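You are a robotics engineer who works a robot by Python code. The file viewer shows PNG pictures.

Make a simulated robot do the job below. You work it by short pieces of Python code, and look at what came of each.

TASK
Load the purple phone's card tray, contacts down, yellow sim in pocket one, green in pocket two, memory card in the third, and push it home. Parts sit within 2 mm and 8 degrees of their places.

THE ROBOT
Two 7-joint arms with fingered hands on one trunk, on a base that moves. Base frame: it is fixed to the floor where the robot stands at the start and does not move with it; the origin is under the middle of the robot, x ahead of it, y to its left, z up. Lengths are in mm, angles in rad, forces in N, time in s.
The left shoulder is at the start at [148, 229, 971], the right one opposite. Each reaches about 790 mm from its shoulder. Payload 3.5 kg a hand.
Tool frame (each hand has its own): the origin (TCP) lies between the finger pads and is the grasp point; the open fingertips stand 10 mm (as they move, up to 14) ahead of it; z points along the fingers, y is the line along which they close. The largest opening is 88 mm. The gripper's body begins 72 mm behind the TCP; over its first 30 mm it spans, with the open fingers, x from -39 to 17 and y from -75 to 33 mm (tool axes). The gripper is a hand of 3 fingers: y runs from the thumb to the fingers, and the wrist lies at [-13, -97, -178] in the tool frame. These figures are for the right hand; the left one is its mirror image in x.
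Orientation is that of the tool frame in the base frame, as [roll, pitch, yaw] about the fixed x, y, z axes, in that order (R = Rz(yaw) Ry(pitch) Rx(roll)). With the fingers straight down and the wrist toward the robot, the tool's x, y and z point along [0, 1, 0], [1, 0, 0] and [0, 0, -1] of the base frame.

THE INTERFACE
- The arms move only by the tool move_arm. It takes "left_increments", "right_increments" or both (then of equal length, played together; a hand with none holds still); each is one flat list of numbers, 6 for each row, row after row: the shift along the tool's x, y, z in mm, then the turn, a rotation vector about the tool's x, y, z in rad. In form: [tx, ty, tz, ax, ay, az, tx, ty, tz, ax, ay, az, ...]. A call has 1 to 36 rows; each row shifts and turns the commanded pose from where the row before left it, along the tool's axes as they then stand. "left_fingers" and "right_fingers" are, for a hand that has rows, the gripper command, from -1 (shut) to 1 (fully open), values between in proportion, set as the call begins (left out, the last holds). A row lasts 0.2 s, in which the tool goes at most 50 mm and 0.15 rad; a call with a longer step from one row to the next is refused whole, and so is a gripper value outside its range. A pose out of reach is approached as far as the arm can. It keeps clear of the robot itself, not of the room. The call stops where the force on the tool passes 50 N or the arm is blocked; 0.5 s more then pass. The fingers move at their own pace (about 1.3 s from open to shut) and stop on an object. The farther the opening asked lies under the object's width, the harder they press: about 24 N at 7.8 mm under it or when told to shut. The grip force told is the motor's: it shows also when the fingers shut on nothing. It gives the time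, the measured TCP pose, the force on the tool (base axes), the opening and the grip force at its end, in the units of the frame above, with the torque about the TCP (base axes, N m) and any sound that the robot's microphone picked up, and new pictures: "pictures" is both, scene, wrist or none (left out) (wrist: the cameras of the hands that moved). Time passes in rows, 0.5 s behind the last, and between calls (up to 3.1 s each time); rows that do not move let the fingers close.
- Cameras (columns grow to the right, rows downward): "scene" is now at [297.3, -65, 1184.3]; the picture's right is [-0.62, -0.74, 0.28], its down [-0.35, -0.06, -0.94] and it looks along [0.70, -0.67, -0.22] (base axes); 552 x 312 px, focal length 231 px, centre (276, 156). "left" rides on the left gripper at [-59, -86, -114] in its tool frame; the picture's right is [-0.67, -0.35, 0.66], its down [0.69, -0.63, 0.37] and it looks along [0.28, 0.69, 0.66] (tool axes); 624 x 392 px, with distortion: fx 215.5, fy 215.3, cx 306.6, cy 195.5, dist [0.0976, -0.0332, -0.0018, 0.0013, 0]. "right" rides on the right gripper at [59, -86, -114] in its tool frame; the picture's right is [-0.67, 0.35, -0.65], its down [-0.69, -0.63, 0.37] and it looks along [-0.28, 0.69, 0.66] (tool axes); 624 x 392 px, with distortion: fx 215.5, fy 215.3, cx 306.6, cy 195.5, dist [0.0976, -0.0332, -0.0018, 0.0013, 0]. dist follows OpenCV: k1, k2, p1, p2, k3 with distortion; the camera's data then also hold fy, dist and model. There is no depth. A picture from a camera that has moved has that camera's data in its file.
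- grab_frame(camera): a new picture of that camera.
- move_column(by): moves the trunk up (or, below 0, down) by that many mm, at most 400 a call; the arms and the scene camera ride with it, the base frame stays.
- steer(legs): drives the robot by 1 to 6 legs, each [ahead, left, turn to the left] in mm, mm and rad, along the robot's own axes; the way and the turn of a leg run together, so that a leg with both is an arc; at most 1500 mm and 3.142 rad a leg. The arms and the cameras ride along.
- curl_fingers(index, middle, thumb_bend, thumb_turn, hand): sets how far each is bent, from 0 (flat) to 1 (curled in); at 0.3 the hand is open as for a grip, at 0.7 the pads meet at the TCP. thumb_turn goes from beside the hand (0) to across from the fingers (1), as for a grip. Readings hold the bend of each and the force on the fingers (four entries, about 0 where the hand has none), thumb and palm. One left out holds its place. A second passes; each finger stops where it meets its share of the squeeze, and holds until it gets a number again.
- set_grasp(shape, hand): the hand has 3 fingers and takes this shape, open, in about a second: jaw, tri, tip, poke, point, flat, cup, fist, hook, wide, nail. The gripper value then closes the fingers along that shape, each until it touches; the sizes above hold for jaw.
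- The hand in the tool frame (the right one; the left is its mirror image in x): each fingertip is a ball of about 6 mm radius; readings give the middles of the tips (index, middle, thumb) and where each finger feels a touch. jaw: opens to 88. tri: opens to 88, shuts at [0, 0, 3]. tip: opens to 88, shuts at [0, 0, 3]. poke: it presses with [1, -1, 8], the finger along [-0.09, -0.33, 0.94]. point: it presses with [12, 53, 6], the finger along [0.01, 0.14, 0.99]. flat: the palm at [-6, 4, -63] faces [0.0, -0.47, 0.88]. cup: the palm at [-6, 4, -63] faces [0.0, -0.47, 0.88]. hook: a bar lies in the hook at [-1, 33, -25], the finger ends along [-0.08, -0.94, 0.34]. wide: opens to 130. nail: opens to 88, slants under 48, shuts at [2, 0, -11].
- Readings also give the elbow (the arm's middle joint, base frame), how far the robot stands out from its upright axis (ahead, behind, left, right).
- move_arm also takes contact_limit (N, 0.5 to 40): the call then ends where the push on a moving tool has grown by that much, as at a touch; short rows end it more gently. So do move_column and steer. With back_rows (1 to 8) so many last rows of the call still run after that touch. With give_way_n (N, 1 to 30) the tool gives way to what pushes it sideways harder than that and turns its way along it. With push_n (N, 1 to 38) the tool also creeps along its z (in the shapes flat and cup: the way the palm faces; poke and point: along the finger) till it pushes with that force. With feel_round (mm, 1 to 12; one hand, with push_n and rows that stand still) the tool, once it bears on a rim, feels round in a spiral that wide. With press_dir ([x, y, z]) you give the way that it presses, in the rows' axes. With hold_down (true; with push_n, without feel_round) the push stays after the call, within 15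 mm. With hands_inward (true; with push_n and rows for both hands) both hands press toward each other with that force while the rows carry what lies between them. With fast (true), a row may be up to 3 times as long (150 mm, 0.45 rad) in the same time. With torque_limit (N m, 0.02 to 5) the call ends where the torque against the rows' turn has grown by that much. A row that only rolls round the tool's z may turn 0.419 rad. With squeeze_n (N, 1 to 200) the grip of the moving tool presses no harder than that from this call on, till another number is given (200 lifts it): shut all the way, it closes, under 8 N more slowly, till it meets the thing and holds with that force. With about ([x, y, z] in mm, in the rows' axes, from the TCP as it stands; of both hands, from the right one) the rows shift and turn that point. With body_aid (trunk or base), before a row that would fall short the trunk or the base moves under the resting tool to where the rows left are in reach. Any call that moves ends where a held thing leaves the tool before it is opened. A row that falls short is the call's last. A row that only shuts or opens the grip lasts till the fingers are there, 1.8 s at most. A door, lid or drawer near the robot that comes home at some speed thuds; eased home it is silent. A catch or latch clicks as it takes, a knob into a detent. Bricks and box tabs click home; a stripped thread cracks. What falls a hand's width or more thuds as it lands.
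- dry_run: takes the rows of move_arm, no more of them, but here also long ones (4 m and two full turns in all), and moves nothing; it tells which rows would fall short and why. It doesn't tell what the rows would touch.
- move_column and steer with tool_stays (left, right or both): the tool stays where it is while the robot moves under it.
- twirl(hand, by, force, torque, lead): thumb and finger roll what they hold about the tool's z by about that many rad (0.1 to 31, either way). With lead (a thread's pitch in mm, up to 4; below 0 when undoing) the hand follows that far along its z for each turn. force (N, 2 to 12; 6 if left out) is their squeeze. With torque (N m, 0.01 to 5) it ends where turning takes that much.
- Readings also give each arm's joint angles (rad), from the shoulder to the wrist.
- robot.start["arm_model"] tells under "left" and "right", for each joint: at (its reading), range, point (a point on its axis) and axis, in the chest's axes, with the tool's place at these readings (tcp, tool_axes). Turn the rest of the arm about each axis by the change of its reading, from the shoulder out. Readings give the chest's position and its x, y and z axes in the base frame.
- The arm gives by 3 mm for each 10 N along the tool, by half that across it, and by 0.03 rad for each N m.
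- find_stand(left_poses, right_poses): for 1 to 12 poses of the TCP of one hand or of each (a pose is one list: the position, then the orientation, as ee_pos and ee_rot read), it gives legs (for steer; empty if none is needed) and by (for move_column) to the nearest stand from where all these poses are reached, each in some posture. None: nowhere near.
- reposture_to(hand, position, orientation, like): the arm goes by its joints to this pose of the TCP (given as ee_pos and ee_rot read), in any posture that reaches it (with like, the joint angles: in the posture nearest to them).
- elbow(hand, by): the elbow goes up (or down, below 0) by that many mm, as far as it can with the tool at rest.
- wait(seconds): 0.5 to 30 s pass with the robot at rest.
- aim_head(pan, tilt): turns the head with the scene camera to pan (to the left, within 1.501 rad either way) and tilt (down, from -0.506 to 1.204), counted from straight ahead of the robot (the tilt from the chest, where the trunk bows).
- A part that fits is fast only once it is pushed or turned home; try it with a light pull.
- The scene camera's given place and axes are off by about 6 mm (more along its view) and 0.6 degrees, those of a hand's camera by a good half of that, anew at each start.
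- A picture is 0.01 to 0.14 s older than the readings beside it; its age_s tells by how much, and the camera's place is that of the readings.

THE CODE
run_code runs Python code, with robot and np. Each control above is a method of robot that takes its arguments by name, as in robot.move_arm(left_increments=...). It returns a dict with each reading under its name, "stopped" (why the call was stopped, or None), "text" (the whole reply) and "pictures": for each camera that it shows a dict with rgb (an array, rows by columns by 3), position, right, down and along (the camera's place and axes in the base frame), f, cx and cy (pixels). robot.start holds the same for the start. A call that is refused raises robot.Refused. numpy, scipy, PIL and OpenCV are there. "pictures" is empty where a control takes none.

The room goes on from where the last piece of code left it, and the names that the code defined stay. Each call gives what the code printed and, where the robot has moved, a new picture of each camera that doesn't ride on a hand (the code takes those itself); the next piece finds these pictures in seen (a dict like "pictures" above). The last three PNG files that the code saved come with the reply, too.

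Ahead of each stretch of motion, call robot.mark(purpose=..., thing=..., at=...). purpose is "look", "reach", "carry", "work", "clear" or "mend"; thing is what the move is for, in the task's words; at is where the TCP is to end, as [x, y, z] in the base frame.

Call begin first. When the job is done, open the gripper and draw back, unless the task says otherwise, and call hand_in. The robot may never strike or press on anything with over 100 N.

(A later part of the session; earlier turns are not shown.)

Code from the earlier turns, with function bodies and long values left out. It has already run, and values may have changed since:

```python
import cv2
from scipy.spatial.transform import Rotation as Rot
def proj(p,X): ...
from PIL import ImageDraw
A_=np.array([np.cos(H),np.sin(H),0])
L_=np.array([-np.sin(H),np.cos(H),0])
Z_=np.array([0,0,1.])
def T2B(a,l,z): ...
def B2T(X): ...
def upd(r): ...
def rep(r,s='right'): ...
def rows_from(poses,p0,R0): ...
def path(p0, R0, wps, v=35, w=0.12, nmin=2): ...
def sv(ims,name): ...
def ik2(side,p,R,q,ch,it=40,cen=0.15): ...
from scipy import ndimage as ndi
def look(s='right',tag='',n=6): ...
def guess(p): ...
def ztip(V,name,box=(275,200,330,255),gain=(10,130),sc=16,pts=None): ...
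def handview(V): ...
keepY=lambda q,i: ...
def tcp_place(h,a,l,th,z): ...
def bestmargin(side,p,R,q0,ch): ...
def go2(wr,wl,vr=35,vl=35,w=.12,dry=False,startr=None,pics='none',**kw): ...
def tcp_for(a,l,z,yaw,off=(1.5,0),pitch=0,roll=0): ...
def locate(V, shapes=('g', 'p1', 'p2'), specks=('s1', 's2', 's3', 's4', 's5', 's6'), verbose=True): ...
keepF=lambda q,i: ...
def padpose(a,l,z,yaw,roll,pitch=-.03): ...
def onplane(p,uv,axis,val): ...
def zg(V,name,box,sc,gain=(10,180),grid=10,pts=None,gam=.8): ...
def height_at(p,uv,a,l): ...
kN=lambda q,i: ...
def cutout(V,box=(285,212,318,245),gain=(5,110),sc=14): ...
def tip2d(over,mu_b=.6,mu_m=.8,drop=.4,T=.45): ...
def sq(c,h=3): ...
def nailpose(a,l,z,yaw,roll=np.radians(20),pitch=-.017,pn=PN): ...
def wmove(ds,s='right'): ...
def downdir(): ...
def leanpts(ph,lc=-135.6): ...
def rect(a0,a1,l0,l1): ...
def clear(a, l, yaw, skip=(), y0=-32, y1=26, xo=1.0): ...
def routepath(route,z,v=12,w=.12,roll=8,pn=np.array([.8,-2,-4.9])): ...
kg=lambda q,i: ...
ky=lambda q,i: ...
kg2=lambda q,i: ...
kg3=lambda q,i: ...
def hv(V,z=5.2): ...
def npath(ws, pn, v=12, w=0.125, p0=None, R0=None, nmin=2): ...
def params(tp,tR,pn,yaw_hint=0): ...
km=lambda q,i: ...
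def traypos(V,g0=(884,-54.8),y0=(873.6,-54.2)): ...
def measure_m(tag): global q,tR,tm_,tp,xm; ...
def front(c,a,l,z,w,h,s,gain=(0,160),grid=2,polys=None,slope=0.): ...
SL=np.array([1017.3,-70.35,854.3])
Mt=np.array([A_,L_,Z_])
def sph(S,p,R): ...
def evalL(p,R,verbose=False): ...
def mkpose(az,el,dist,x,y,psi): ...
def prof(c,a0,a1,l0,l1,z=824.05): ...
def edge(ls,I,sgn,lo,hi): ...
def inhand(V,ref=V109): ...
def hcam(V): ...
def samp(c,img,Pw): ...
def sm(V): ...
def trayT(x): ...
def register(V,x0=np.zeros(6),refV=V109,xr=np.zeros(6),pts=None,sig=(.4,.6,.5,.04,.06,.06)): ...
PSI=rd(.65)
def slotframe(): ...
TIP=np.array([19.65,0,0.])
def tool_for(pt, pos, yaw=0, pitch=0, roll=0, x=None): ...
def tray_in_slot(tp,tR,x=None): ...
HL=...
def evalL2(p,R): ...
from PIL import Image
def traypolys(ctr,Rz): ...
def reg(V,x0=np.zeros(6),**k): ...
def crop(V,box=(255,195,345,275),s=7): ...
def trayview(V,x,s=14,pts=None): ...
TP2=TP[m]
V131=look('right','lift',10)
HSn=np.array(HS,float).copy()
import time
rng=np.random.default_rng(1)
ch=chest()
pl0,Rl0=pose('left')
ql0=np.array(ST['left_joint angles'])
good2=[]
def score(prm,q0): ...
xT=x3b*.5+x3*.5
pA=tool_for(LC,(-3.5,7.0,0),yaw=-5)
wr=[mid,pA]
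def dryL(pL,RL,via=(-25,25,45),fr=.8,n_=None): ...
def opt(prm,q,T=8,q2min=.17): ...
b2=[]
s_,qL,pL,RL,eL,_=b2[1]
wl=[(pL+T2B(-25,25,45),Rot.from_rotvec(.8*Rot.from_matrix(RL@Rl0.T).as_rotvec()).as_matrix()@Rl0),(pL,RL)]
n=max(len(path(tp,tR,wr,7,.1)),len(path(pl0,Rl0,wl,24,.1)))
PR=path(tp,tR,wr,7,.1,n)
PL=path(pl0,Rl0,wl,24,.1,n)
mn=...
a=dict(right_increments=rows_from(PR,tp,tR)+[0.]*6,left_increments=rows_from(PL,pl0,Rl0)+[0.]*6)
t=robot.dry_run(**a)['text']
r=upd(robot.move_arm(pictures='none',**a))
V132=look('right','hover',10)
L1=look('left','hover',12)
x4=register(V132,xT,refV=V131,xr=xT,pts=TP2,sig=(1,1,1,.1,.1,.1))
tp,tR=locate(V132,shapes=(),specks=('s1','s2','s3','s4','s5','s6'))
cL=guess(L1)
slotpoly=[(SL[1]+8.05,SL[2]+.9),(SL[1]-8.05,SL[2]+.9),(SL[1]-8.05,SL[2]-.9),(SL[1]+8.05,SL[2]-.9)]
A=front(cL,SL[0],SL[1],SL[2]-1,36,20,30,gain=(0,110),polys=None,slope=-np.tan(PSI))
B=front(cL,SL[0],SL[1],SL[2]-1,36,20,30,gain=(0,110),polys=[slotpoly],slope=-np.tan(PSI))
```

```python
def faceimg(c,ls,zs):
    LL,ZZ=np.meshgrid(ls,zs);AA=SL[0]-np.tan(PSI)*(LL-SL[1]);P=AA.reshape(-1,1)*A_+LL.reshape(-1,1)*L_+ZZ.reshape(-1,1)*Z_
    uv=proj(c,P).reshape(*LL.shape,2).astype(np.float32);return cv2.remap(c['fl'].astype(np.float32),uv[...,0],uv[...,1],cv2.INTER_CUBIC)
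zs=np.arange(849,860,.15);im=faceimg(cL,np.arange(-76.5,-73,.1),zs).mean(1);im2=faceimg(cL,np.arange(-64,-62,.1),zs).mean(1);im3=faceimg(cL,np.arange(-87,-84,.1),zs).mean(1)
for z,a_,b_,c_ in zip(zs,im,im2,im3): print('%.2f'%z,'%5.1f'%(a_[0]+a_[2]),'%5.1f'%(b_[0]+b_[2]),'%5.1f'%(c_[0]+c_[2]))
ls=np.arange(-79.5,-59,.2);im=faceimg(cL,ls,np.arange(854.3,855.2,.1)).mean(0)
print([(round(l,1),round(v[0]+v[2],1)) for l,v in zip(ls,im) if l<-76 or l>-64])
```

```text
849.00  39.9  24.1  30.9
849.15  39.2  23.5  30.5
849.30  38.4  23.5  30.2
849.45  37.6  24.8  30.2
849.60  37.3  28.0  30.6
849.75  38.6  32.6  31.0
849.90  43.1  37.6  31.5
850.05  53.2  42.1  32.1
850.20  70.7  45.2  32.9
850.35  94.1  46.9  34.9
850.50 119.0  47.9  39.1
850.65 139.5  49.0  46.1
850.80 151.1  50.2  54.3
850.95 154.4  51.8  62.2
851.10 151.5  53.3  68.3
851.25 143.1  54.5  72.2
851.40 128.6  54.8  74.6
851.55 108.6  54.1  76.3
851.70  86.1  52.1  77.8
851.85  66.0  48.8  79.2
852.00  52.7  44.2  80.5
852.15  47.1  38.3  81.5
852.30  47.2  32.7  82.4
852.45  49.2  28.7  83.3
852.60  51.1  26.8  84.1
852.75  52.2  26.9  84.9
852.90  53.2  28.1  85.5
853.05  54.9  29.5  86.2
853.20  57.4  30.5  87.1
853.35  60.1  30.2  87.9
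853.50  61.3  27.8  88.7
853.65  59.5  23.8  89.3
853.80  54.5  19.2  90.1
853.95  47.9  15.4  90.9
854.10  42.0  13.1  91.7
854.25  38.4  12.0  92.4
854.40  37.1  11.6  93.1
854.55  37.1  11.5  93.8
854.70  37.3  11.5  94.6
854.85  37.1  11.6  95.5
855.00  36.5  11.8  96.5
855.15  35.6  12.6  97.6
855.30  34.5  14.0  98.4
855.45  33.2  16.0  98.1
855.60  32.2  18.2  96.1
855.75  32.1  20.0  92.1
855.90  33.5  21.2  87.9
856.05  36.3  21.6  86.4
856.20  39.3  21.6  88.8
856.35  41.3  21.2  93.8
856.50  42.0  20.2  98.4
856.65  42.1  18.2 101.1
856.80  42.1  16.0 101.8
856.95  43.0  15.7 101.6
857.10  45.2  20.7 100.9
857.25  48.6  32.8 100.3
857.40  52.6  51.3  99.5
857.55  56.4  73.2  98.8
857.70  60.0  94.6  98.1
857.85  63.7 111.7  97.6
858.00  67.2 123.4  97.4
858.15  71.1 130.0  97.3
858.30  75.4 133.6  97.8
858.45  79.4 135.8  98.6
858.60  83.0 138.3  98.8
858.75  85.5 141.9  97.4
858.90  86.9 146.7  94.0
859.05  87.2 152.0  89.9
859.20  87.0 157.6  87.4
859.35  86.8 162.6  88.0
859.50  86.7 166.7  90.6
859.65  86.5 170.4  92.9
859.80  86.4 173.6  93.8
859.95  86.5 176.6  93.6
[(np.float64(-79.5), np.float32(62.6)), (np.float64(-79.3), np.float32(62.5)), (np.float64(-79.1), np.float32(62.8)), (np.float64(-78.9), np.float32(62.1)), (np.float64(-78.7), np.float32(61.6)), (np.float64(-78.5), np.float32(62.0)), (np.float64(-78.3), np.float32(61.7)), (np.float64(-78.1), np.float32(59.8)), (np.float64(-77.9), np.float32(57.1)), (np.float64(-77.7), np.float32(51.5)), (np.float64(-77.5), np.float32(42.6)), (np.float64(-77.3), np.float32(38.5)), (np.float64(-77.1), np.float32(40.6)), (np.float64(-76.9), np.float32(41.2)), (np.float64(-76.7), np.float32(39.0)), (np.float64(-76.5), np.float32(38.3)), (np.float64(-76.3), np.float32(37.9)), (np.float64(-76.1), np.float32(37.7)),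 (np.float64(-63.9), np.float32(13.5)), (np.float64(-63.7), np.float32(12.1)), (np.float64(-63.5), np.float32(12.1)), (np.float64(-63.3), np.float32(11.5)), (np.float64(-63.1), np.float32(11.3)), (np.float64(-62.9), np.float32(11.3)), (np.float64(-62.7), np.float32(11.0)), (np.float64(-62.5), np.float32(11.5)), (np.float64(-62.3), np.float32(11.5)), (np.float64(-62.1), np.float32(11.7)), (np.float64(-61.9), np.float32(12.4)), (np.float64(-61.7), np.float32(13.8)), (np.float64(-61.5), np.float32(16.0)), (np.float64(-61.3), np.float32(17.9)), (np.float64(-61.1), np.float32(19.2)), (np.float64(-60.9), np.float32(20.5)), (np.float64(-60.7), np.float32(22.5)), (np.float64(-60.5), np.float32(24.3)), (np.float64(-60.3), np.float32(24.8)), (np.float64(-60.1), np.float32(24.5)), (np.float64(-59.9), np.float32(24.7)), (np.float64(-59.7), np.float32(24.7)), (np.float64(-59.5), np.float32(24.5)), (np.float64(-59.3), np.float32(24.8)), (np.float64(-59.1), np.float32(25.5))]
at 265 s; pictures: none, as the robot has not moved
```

```python
def fixcam(c,seen,true):
    u=T2B(*seen)-c['position'];v=T2B(*true)-c['position'];u/=np.linalg.norm(u);v/=np.linalg.norm(v)
    Rr=Rot.from_rotvec(np.cross(u,v)).as_matrix();q=dict(c)
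    for k in('right','down','along'): q[k]=Rr@c[k]
    return q
cL0=fixcam(cL,(SL[0],-69.48,854.7),SL)
def Lcam(L): q=dict(cL0);q['fl']=L['fl'];q['rgb']=L['rgb'];return q
def edge(xs,v,lo,hi):
    h=(lo+hi)/2;i=np.where((v[:-1]<h)&(v[1:]>=h))[0]
    if not len(i): return np.nan
    i=i[0];return xs[i]+(xs[i+1]-xs[i])*(h-v[i])/(v[i+1]-v[i])
def tipcorners(L,z0=851.5,ll=-64.3,lr=-81,show=True):
    c=Lcam(L);pts=[]
    for l in list(np.arange(ll-2.0,ll-.7,.25))+list(np.arange(lr+.9,lr+3,.25)):
        zs=np.arange(z0+2.6,z0-2.6,-.05);v=faceimg(c,np.array([l]),zs)[:,0,1];pts.append((l,edge(zs,v,np.percentile(v,15),np.percentile(v,85))))
    pts=np.array(pts);k=np.polyfit(pts[:,0],pts[:,1],1)
    out=[]
    for l0,sg in((ll,1),(lr,-1)):
        zc=np.polyval(k,l0);e=[]
        for z in np.arange(zc-3.2,zc-.8,.2):
            ls=l0+sg*np.arange(2.5,-2.2,-.05)+(z-zc)*(.17 if sg>0 else .5);v=faceimg(c,ls,np.array([z]))[0,:,1];e.append((z,edge(ls,v,np.percentile(v,10),np.percentile(v,88))))
        e=np.array(e);e=e[~np.isnan(e[:,1])];kk=np.polyfit(e[:,0],e[:,1],1);l1=np.polyval(kk,zc);z1=np.polyval(k,l1);out.append((np.polyval(kk,z1),z1))
    print('face-plane corners',np.round(out,2).tolist());return out
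def corner3(lz,d):
    C=B2T(cL0['position']);C=Mt@cL0['position'];P=np.array([SL[0]-np.tan(PSI)*(lz[0]-SL[1]),lz[0],lz[1]]);u=P-C;Q=P-u*d/u[0]
    ps,Rs=slotframe();return (Rs.T@(T2B(*Q)-ps)-[0,0,.62]).round(2)
cs=tipcorners(L1)
for d in (3.7,4.2,4.7): print(corner3(cs[0],d),corner3(cs[1],d+1.35))
slotpoly=[(SL[1]+8.1,SL[2]+.88),(SL[1]-8.1,SL[2]+.88),(SL[1]-8.1,SL[2]-.88),(SL[1]+8.1,SL[2]-.88)]
def showL(L,cs=None,name='a.png',gain=(0,110)):
    c=Lcam(L);A=front(c,SL[0],SL[1],SL[2]-1,36,14,32,gain=gain,slope=-np.tan(PSI));B=front(c,SL[0],SL[1],SL[2]-1,36,14,32,gain=gain,polys=[slotpoly]+([cs] if cs else []),slope=-np.tan(PSI))
    Image.fromarray(np.vstack([A,B])).save(name)
showL(L1,cs)
```

```text
face-plane corners [[-64.08, 851.84], [-80.99, 850.93]]
[-3.69  6.99 -0.62] [-5.03 -8.84 -0.59]
[-4.19  7.08 -0.28] [-5.53 -8.66 -0.25]
[-4.69  7.18  0.05] [-6.03 -8.48  0.09]
at 265 s; pictures: a.png
```

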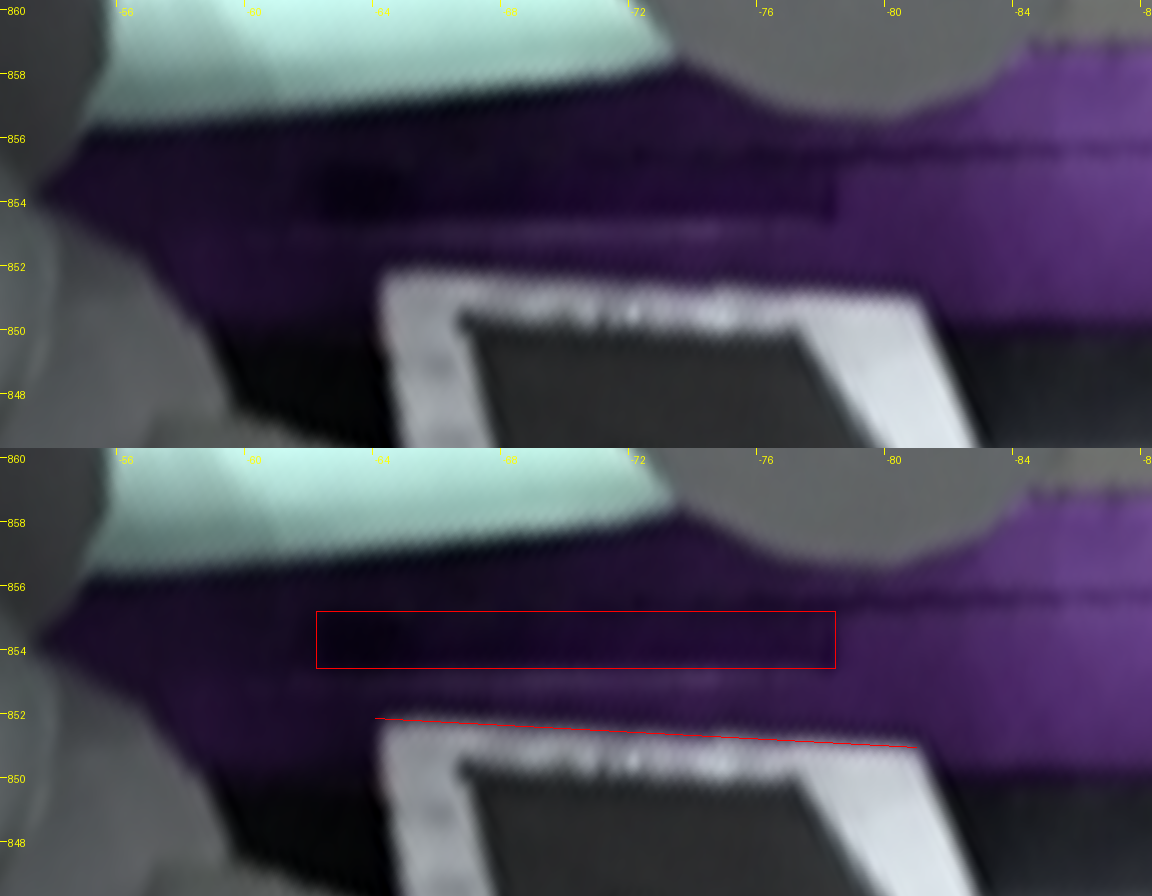

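```python
robot.mark(purpose='work',thing='card tray',at=[float(v) for v in tool_for(TIP,(18,0,0))[0]])
def meas(tag,z0,ll,lr,d=None):
    global tp,tR,VV,LL_,cs,xT
    VV=look('right',tag,8);LL_=look('left',tag,12)
    xT=register(VV,xT,refV=VR,xr=xR,pts=TP2,sig=(.5,.5,.5,.05,.05,.05))
    tp,tR=locate(VV,shapes=(),specks=('s1','s2','s3','s4','s5','s6'));lc,ang=tray_in_slot(tp,tR)
    try:
        cs=tipcorners(LL_,z0,ll,lr);d=-lc[0] if d is None else d
        print('left cam:',corner3(cs[0],d),corner3(cs[1],d-15.6*np.sin(np.radians(ang[0]))));showL(LL_,cs)
    except Exception as e: print('no corners',e);showL(LL_)
    print('left cam moved',np.round(np.array(LL_['position'])-np.array(L1['position']),2))
VR=V132;xR=.6*xT+.4*x4;xT=xR.copy();tray_in_slot(tp,tR)
r=upd(robot.move_arm(right_increments=wmove([(1.0,.25,.2),(1.2,.2,.1),(.8,.05,0),(.4,0,0),(0,0,0)]),pictures='none'));rep(r)
meas('mouth',854,-63,-79.2)
```

```text
left corner [-4.2   7.22 -0.44] right corner [-5.58 -8.16 -0.47] yaw,pitch,roll [-5.1 -0.1  0.1]
t 265.7 stop None | T [991.25 -66.26 846.9 ] yaw 1.415 ztool [-0.146, 0.019, -0.989] | F [0.84 0.34 0.1 ] w 4.6 g 3.4
   tips [[3.2, 7.0, -9.7], [-7.0, -3.3, -44.9], [2.6, -11.3, -11.4]] ff [8.1, 0.1, 0.0, 0.0, 2.8, 0.0] q [1.742, 1.189, -1.026, 1.372, 2.697, -1.728, -0.311]
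   >> right_touch: [[2.5, 6.2, -5.7], -, [1.2, -8.0, -5.8]]
   >> right joints allow a turn about the tool's z of: [1.047, -0.349]
shift [-0.34  2.31 -1.15] roll,pitch(+nose down),yaw [ 0.48 -0.89  3.14] +- [0.11 0.22 0.29] [0.5 0.4 0.3] rms 0.9
[('s1', [-0.4, 0.5]), ('s2', [0.7, 0.6]), ('s3', [1.7, 0.0]), ('s4', [1.5, 0.8]), ('s5', [1.6, 1.4])]
tool [991.25 -67.24 848.19] yaw 81.2 ztool [-0.148, 0.018, -0.989] corr [-0.23 -0.13  1.05] rms 0.61
left corner [-0.25  8.91 -0.37] right corner [-1.66 -6.47 -0.42] yaw,pitch,roll [-5.2 -0.2  0.2]
face-plane corners [[-62.42, 854.89], [-78.44, 854.73]]
left cam: [-0.25  7.97  0.13] [-1.66 -7.54  0.87]
left cam moved [0.7 0.  0. ]
at 266 s; pictures: scene, a.png
```

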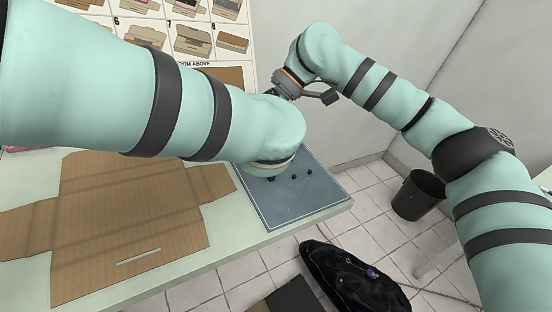

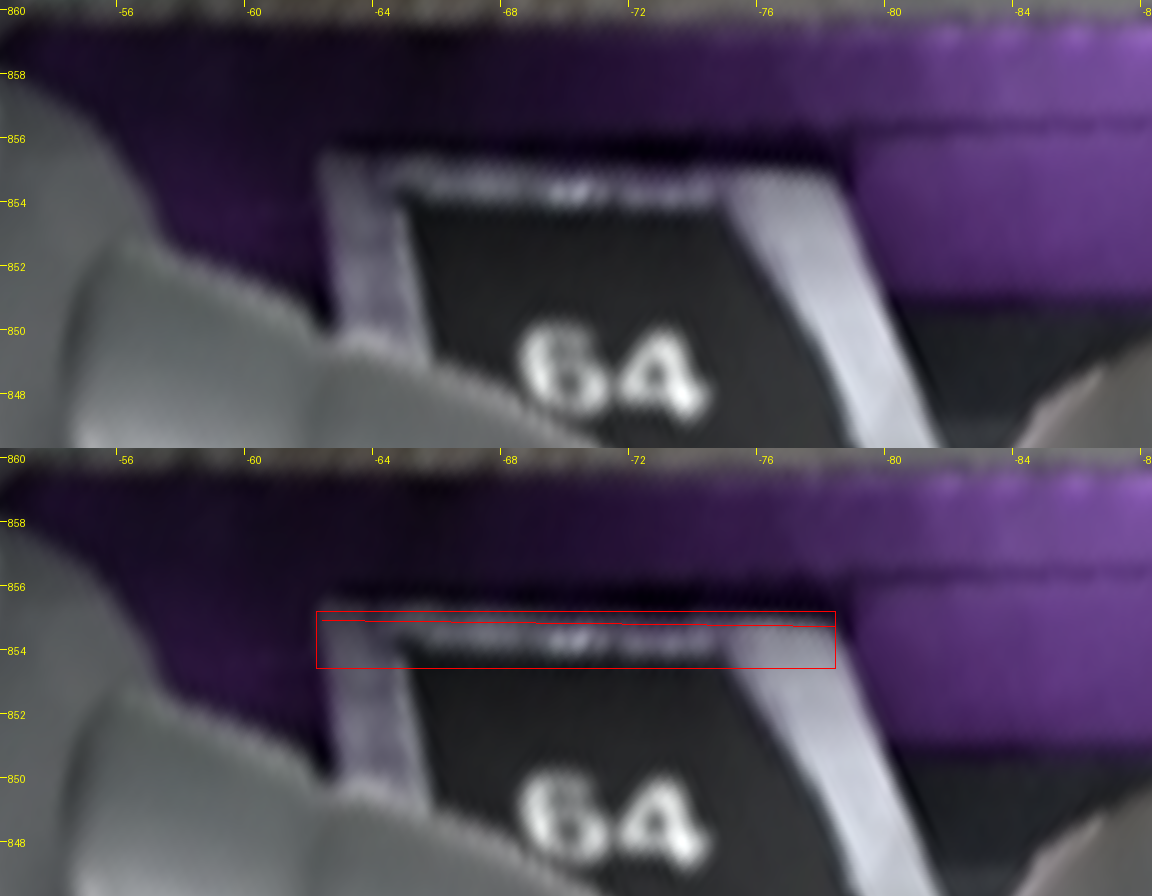

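```python
def marks(c,dz0=0,dl0=0):
    zs=np.arange(854.3,857.6,.05)+dz0;v=faceimg(c,np.arange(-87,-82.5,.1),zs).mean(1).sum(1);v=v-np.polyval(np.polyfit(zs,v,1),zs);zsm=zs[np.argmin(ndi.gaussian_filter1d(v,2))]
    ls=np.arange(-77.4,-80.6,-.05)+dl0;v=faceimg(c,ls,np.arange(zsm-.85,zsm-.35,.05)).mean(0);v=v[:,0]+v[:,2];g=ndi.gaussian_filter1d(v,2,order=1);le=ls[np.argmax(g)]
    return zsm,le
m0=marks(Lcam(L1));m1=marks(Lcam(LL_));print(m0,m1)
cL00=cL0
def retie(L,useL=True):
    global cL0
    m=marks(Lcam(L));d=np.array(m)-m0
    if not useL: d[1]=0
    cL0=fixcam(cL0,(SL[0],SL[1]+d[1],SL[2]+d[0]),SL);print('retie',d.round(2))
retie(LL_);showL(LL_,gain=(0,80));L2=LL_
cs=[(-61.65,854.7),(-77.9,853.9)];print(corner3(cs[0],.25),corner3(cs[1],1.66))
```

```text
(np.float64(855.5999999999988), np.float64(-78.54999999999994)) (np.float64(856.399999999998), np.float64(-79.04999999999991))
retie [ 0.8 -0.5]
[-0.25  8.74 -0.06] [-1.65 -7.01  0.05]
at 266 s; pictures: a.png
```

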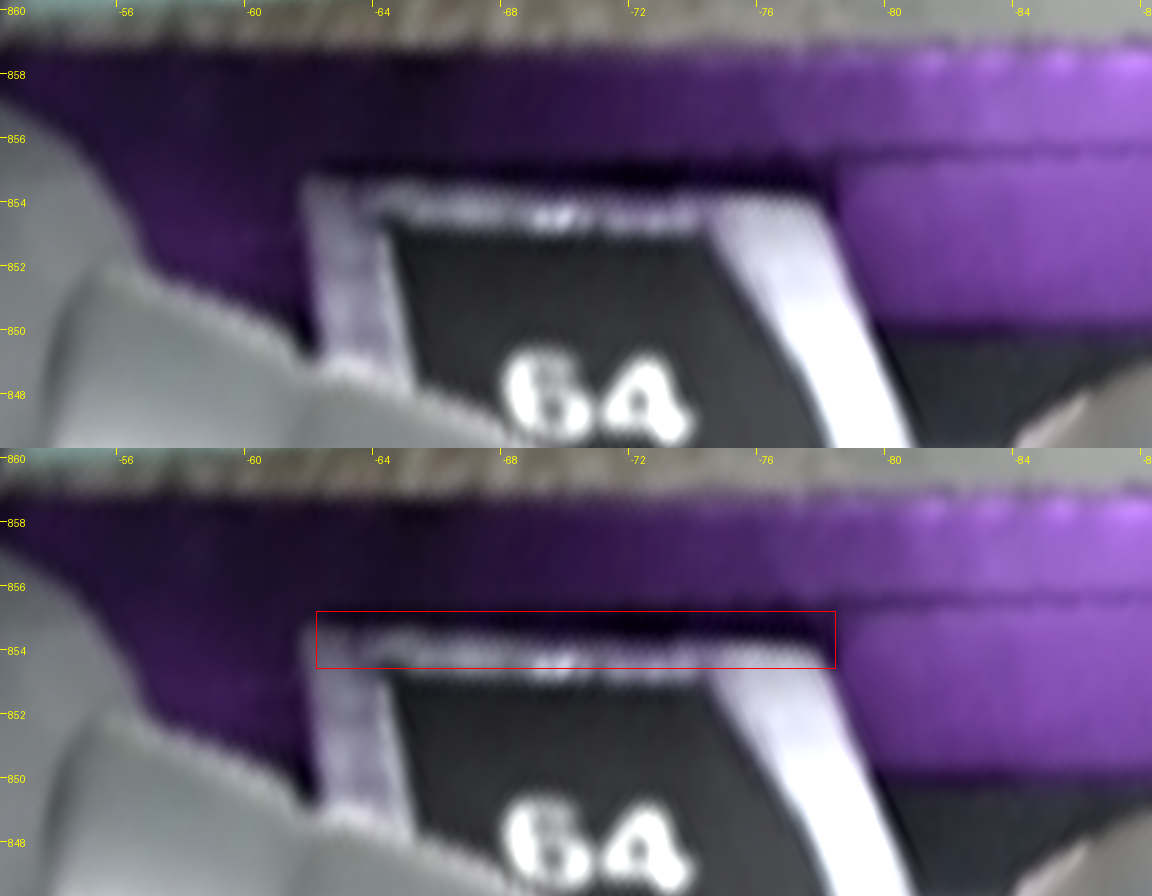

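```python
def meas(tag,useL=True,gain=(0,80)):
    global tp,tR,VV,LL_,xT
    VV=look('right',tag,8);LL_=look('left',tag,12)
    xT=register(VV,xT,refV=VR,xr=xR,pts=TP2,sig=(.5,.5,.5,.05,.05,.05))
    tp,tR=locate(VV,shapes=(),specks=('s1','s2','s3','s4','s5','s6'));lc,ang=tray_in_slot(tp,tR)
    retie(LL_,useL);showL(LL_,gain=gain)
r=upd(robot.move_arm(right_increments=wmove([(0.05,-.6,.05),(0.05,-.4,0),(0,0,0),(0,0,0)]),pictures='none'));rep(r)
meas('mouth')
```

```text
t 266.6 stop None | T [992.11 -68.93 846.6 ] yaw 1.415 ztool [-0.146, 0.019, -0.989] | F [-0.02  0.32  0.1 ] w 4.6 g 3.3
   tips [[3.2, 7.0, -9.7], [-7.0, -3.3, -44.9], [2.6, -11.3, -11.4]] ff [8.1, 0.1, 0.0, 0.0, 2.9, 0.0] q [1.738, 1.19, -1.025, 1.368, 2.698, -1.731, -0.316]
   >> right_touch: [[2.8, 5.6, -6.7], -, [1.4, -8.1, -6.4]]
   >> right joints allow a turn about the tool's z of: [1.047, -0.349]
shift [-0.36  2.27 -1.13] roll,pitch(+nose down),yaw [ 0.33 -0.71  3.12] +- [0.11 0.22 0.29] [0.5 0.4 0.3] rms 1.1
[('s1', [0.1, 0.7]), ('s2', [1.7, 1.0]), ('s3', [3.0, 0.3]), ('s4', [2.8, 1.3]), ('s5', [2.6, 2.0])]
tool [991.59 -68.99 847.62] yaw 81.2 ztool [-0.146, 0.019, -0.989] corr [-0.63 -0.19  1.16] rms 0.72
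left corner [ 0.04  7.1  -0.96] right corner [-1.37 -8.27 -0.98] yaw,pitch,roll [-5.3 -0.1  0.1]
retie [ 0.05 -0.1 ]
at 267 s; pictures: scene, a.png
```

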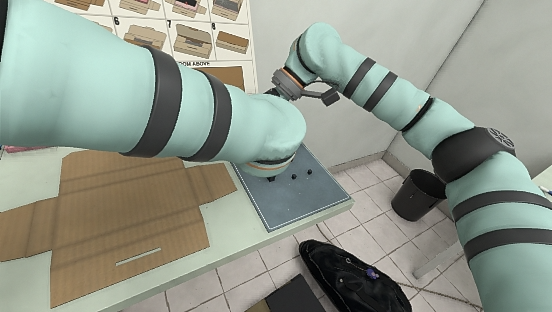

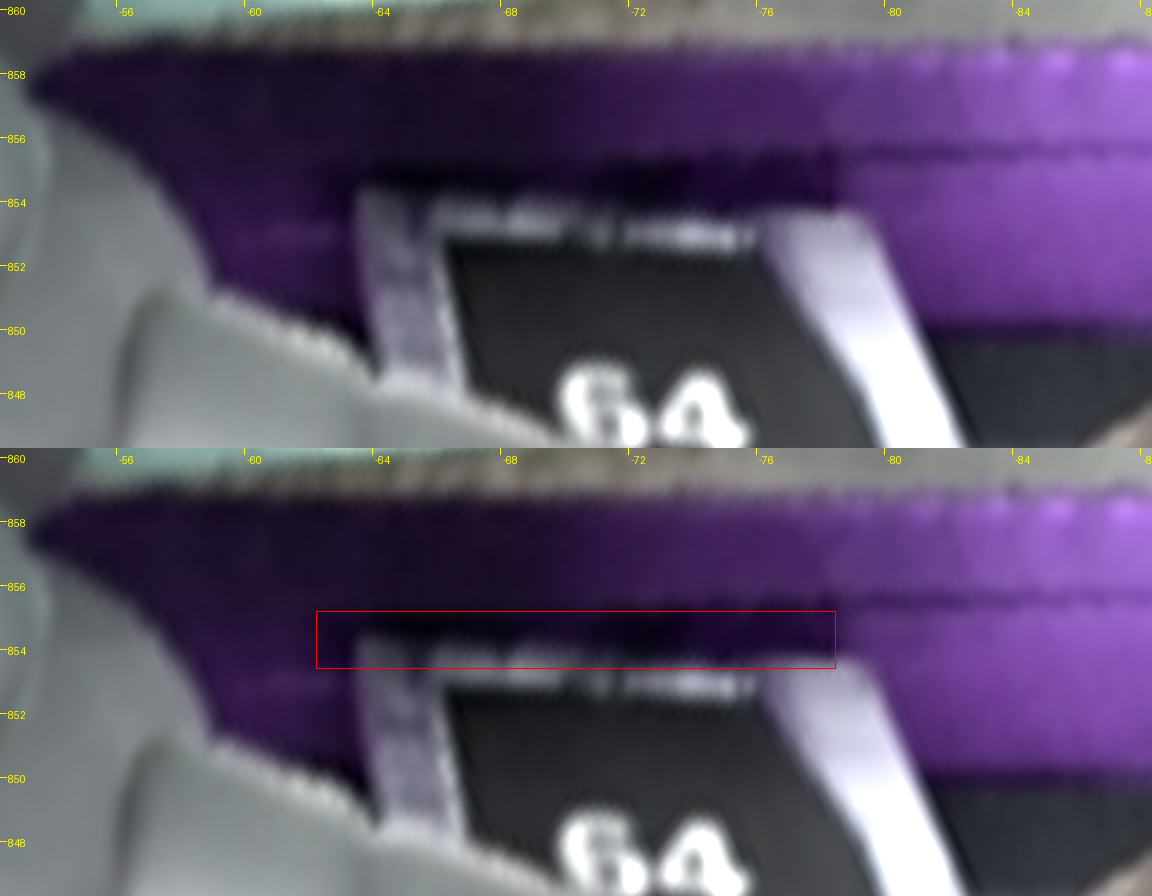

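```python
L3=LL_
r=upd(robot.move_arm(right_increments=wmove([(-.05,.1,.35),(0,.05,.2),(0,0,0),(0,0,0)]),pictures='none'));rep(r)
meas('mouth')
```

```text
t 267.5 stop None | T [992.39 -69.36 849.2 ] yaw 1.415 ztool [-0.146, 0.019, -0.989] | F [-0.33 -0.24  0.4 ] w 4.6 g 2.8
   tips [[3.2, 7.0, -9.7], [-7.0, -3.3, -44.9], [2.6, -11.3, -11.4]] ff [8.0, 0.1, 0.0, 0.1, 2.8, 0.0] q [1.742, 1.19, -1.025, 1.365, 2.702, -1.735, -0.314]
   >> right_touch: [[3.2, 6.5, -6.2], -, [1.6, -8.3, -5.9]]
   >> right joints allow a turn about the tool's z of: [1.047, -0.349]
shift [-0.37  2.24 -1.07] roll,pitch(+nose down),yaw [ 0.32 -0.77  3.14] +- [0.11 0.22 0.29] [0.5 0.4 0.3] rms 1.1
[('s1', [0.0, -0.1]), ('s2', [-0.0, -0.1]), ('s3', [-0.3, 0.1]), ('s4', [-0.0, -0.1]), ('s5', [0.4, -0.1])]
tool [991.88 -69.62 849.13] yaw 81.2 ztool [-0.146, 0.019, -0.989] corr [-0.05  0.09 -0.13] rms 0.34
left corner [0.3  6.45 0.63] right corner [-1.11 -8.92  0.61] yaw,pitch,roll [-5.2 -0.2  0.1]
retie [-0.05 -0.6 ]
at 268 s; pictures: scene, a.png
```

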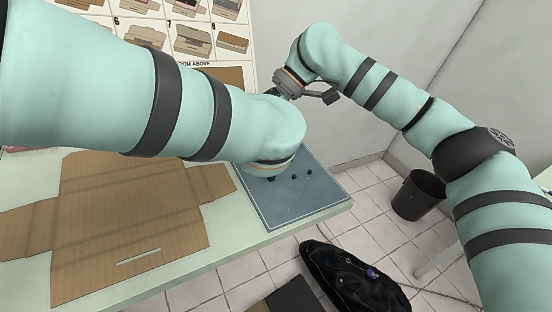

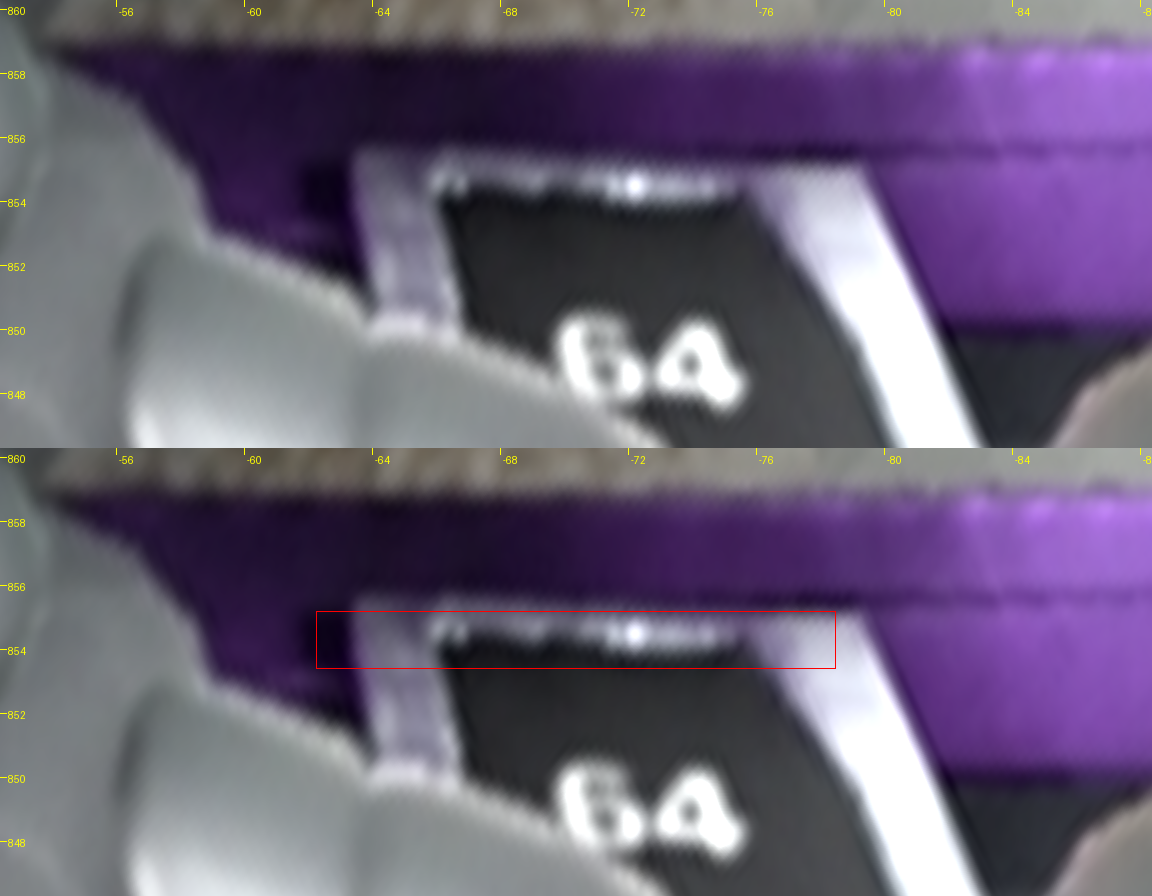

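```python
L4=LL_
cL0=fixcam(cL0,(SL[0],SL[1]+.58,SL[2]),SL)
r=upd(robot.move_arm(right_increments=wmove([(0,.3,-.35),(0,.25,-.3),(0,0,0),(0,0,0)]),pictures='none'));rep(r)
meas('mouth',useL=False)
```

```text
t 268.4 stop None | T [991.34 -67.84 848.7 ] yaw 1.415 ztool [-0.146, 0.019, -0.989] | F [0.3  0.87 0.1 ] w 4.6 g 3.1
   tips [[3.2, 7.0, -9.7], [-7.0, -3.3, -44.9], [2.6, -11.3, -11.4]] ff [7.9, 0.1, 0.0, 0.0, 2.7, 0.0] q [1.738, 1.189, -1.025, 1.37, 2.697, -1.73, -0.314]
   >> right_touch: [[3.6, 6.4, -5.9], -, [0.8, -7.8, -6.4]]
   >> right joints allow a turn about the tool's z of: [1.047, -0.349]
shift [-0.37  2.31 -1.17] roll,pitch(+nose down),yaw [ 0.37 -0.51  3.32] +- [0.12 0.23 0.3 ] [0.5 0.4 0.3] rms 0.7
[('s1', [-0.5, -0.4]), ('s2', [-0.6, -0.6]), ('s3', [-0.9, -0.7]), ('s4', [-0.5, -0.7]), ('s5', [-0.1, -0.5])]
tool [991.62 -68.12 847.75] yaw 81.2 ztool [-0.146, 0.019, -0.989] corr [ 0.33 -0.05  0.03] rms 0.39
left corner [ 0.04  8.08 -0.91] right corner [-1.32 -7.3  -0.95] yaw,pitch,roll [-5.   0.1  0.1]
retie [0. 0.]
at 268 s; pictures: scene, a.png
```

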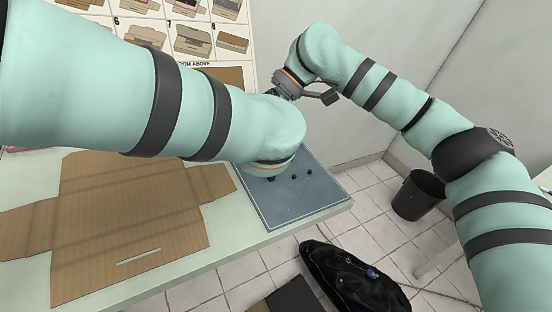

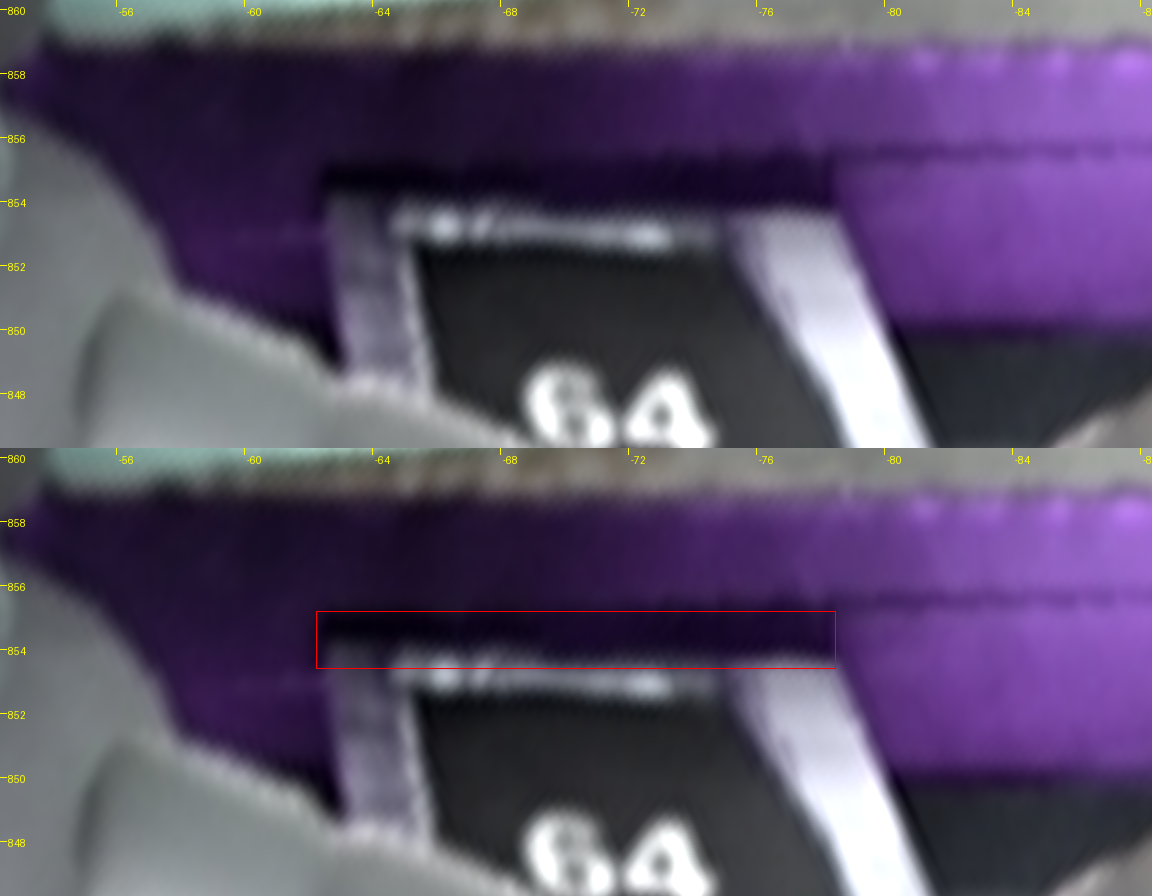

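```python
L5=LL_
r=upd(robot.move_arm(right_increments=wmove([(.4,-.15,0),(.45,-.15,0),(.45,-.15,0),(.3,-.05,0),(0,0,0),(0,0,0)]),pictures='none'));rep(r)
meas('enter',useL=False)
```

```text
t 269.7 stop None | T [993.67 -68.52 847.4 ] yaw 1.415 ztool [-0.146, 0.019, -0.989] | F [-0.26 -0.43  0.3 ] w 4.6 g 3.1
   tips [[3.2, 7.0, -9.7], [-7.0, -3.3, -44.9], [2.6, -11.3, -11.4]] ff [7.9, 0.0, 0.1, 0.0, 2.7, 0.0] q [1.742, 1.185, -1.025, 1.36, 2.7, -1.735, -0.316]
   >> right_touch: [[3.8, 6.0, -6.3], -, [1.3, -7.7, -5.5]]
   >> right joints allow a turn about the tool's z of: [1.047, -0.349]
shift [-0.37  2.27 -1.12] roll,pitch(+nose down),yaw [ 0.28 -0.69  3.19] +- [0.11 0.22 0.29] [0.5 0.4 0.3] rms 1.1
[('s1', [0.2, 1.0]), ('s2', [0.5, 1.5]), ('s3', [0.7, 1.8]), ('s4', [0.6, 1.7]), ('s5', [1.0, 1.6])]
tool [993.22 -69.13 848.05] yaw 81.1 ztool [-0.147, 0.019, -0.989] corr [-0.56  0.48  0.4 ] rms 0.50
left corner [ 1.65  6.96 -0.56] right corner [ 0.25 -8.41 -0.56] yaw,pitch,roll [-5.2 -0.   0. ]
retie [0. 0.]
at 270 s; pictures: scene, a.png
```

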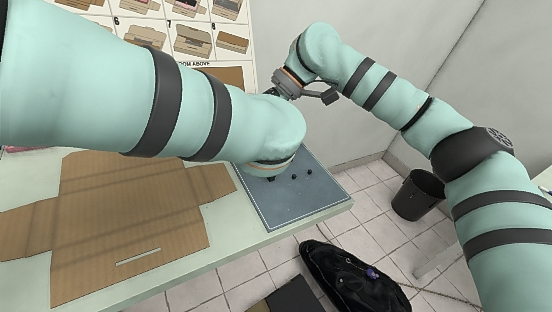

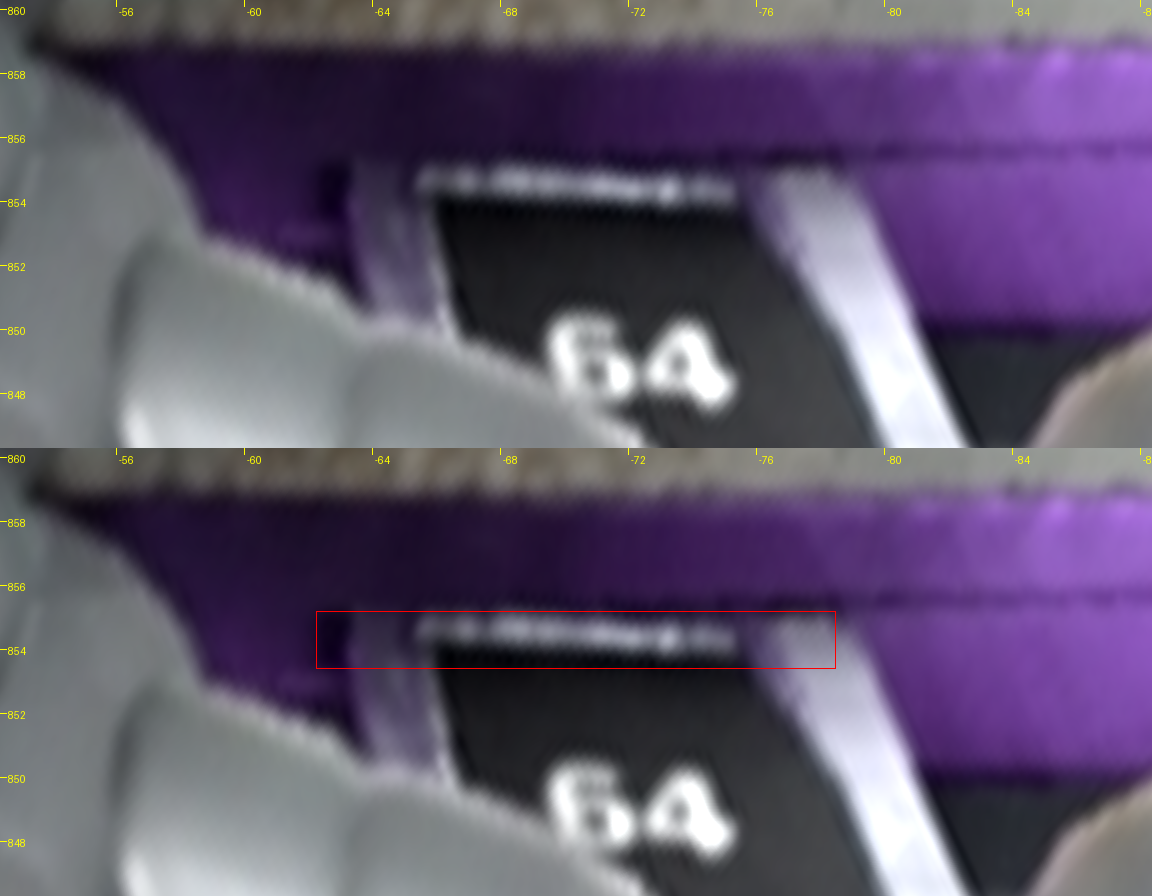

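```python
L6=LL_
r=upd(robot.move_arm(right_increments=wmove([(0,.35,0),(0,.25,0),(0.05,0.02,0),(.4,0,0),(.55,0,0),(.6,0,0),(.45,0,0),(0,0,0)]),pictures='none'));rep(r)
meas('enter',useL=False)
```

```text
t 271.4 stop None | T [995.26 -66.59 847.8 ] yaw 1.415 ztool [-0.146, 0.019, -0.989] | F [ 0.26 -0.11 -0.1 ] w 4.6 g 3.1
   tips [[3.2, 7.0, -9.7], [-7.0, -3.3, -44.9], [2.6, -11.3, -11.4]] ff [8.6, 0.0, 0.0, 0.1, 3.0, 0.0] q [1.744, 1.178, -1.026, 1.349, 2.698, -1.738, -0.316]
   >> right_touch: [[3.1, 5.7, -5.4], -, [0.4, -8.3, -6.1]]
   >> right joints allow a turn about the tool's z of: [1.047, -0.349]
shift [-0.45  2.15 -0.96] roll,pitch(+nose down),yaw [ 0.28 -0.65  3.22] +- [0.12 0.23 0.3 ] [0.5 0.4 0.3] rms 2.4
[('s1', [-0.0, -0.6]), ('s2', [0.9, -0.5]), ('s3', [1.7, -1.2]), ('s4', [1.5, -0.3]), ('s5', [1.5, 0.2])]
tool [994.85 -67.84 847.99] yaw 81.2 ztool [-0.146, 0.018, -0.989] corr [-0.   -0.5   0.48] rms 0.46
left corner [ 3.19  8.17 -0.44] right corner [ 1.82 -7.21 -0.44] yaw,pitch,roll [-5.1 -0.1 -0. ]
retie [0.1 0. ]
at 271 s; pictures: scene, a.png
```

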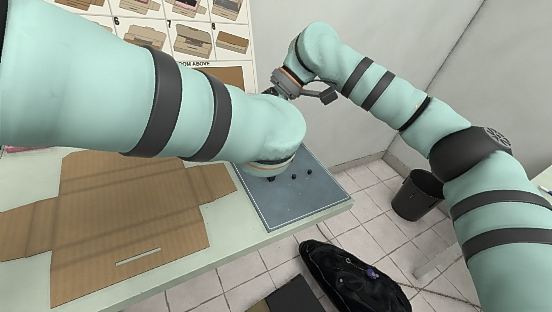

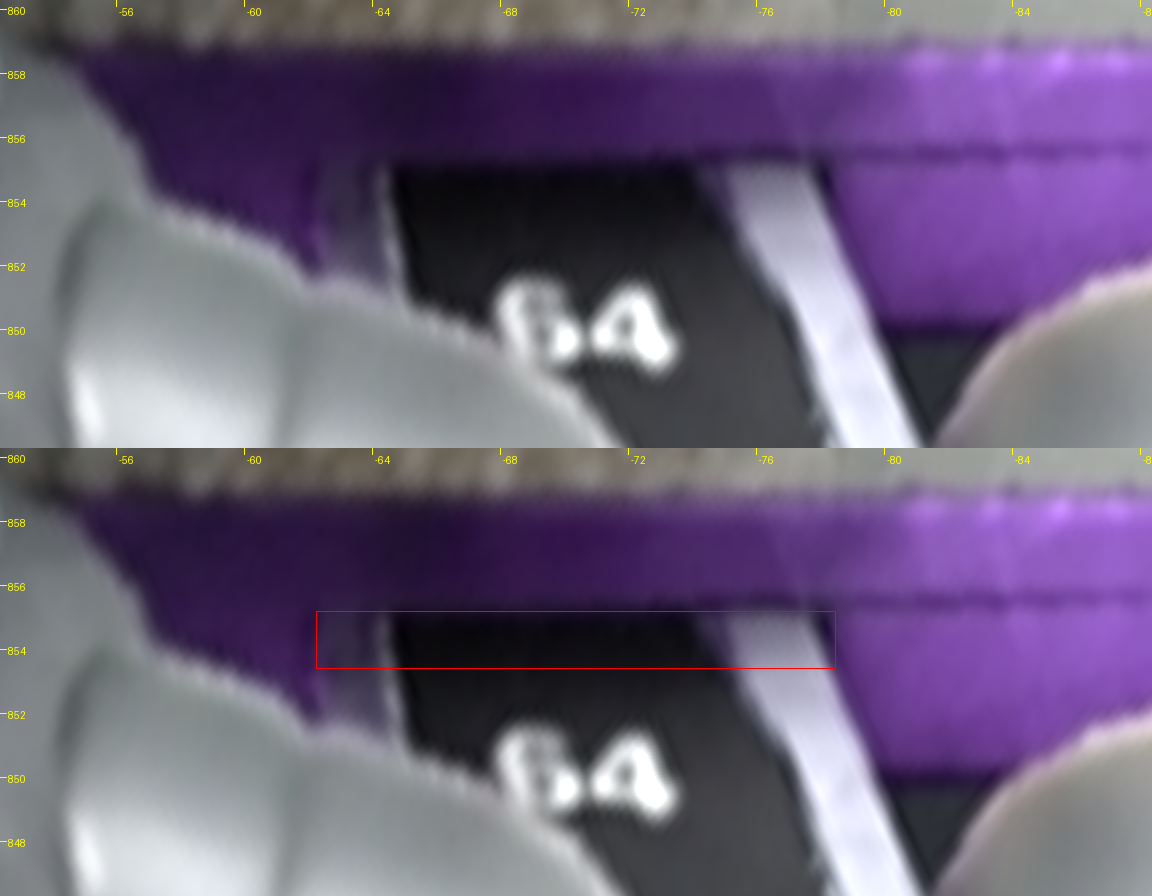

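```python
L7=LL_;c=Lcam(L7)
# picture of the plane tool-x = -9 (middle finger's plane)
def toolplane(c,tp,tR,x,s=10):
    ys=50-(np.arange(80*s)+.5)/s;zs=-65+(np.arange(75*s)+.5)/s;YY,ZZ=np.meshgrid(ys,zs)
    P=tp+np.c_[np.full(YY.size,x),YY.ravel(),ZZ.ravel()]@tR.T;uv=proj(c,P).reshape(*YY.shape,2).astype(np.float32)
    im=Image.fromarray(np.clip(cv2.remap(c['fl'].astype(np.float32),uv[...,0],uv[...,1],cv2.INTER_CUBIC)*2,0,255).astype(np.uint8));d=ImageDraw.Draw(im)
    for y in range(-30,51,10): d.text(((50-y)*s,2),str(y),fill=(255,255,0))
    for z in range(-60,11,5): d.text((2,(z+65)*s-5),str(z),fill=(255,255,0));d.line([(20,(z+65)*s),(30,(z+65)*s)],fill=(255,255,0))
    return np.array(im)
sv([toolplane(c,tp,tR,-9),toolplane(c,tp,tR,3)],'a.png')
for q in [(-9,20,-20),(-17,20,-25),(3,7,-3.7),(3,30,-14)]: print(q,B2T(tp+tR@np.array(q,float)))
```

```text
(-9, 20, -20) [1009.62  -49.8   866.36]
(-17, 20, -25) [1018.17  -51.1   870.14]
(3, 7, -3.7) [993.53 -60.53 852.06]
(3, 30, -14) [998.54 -37.99 862.14]
at 271 s; pictures: a.png
```

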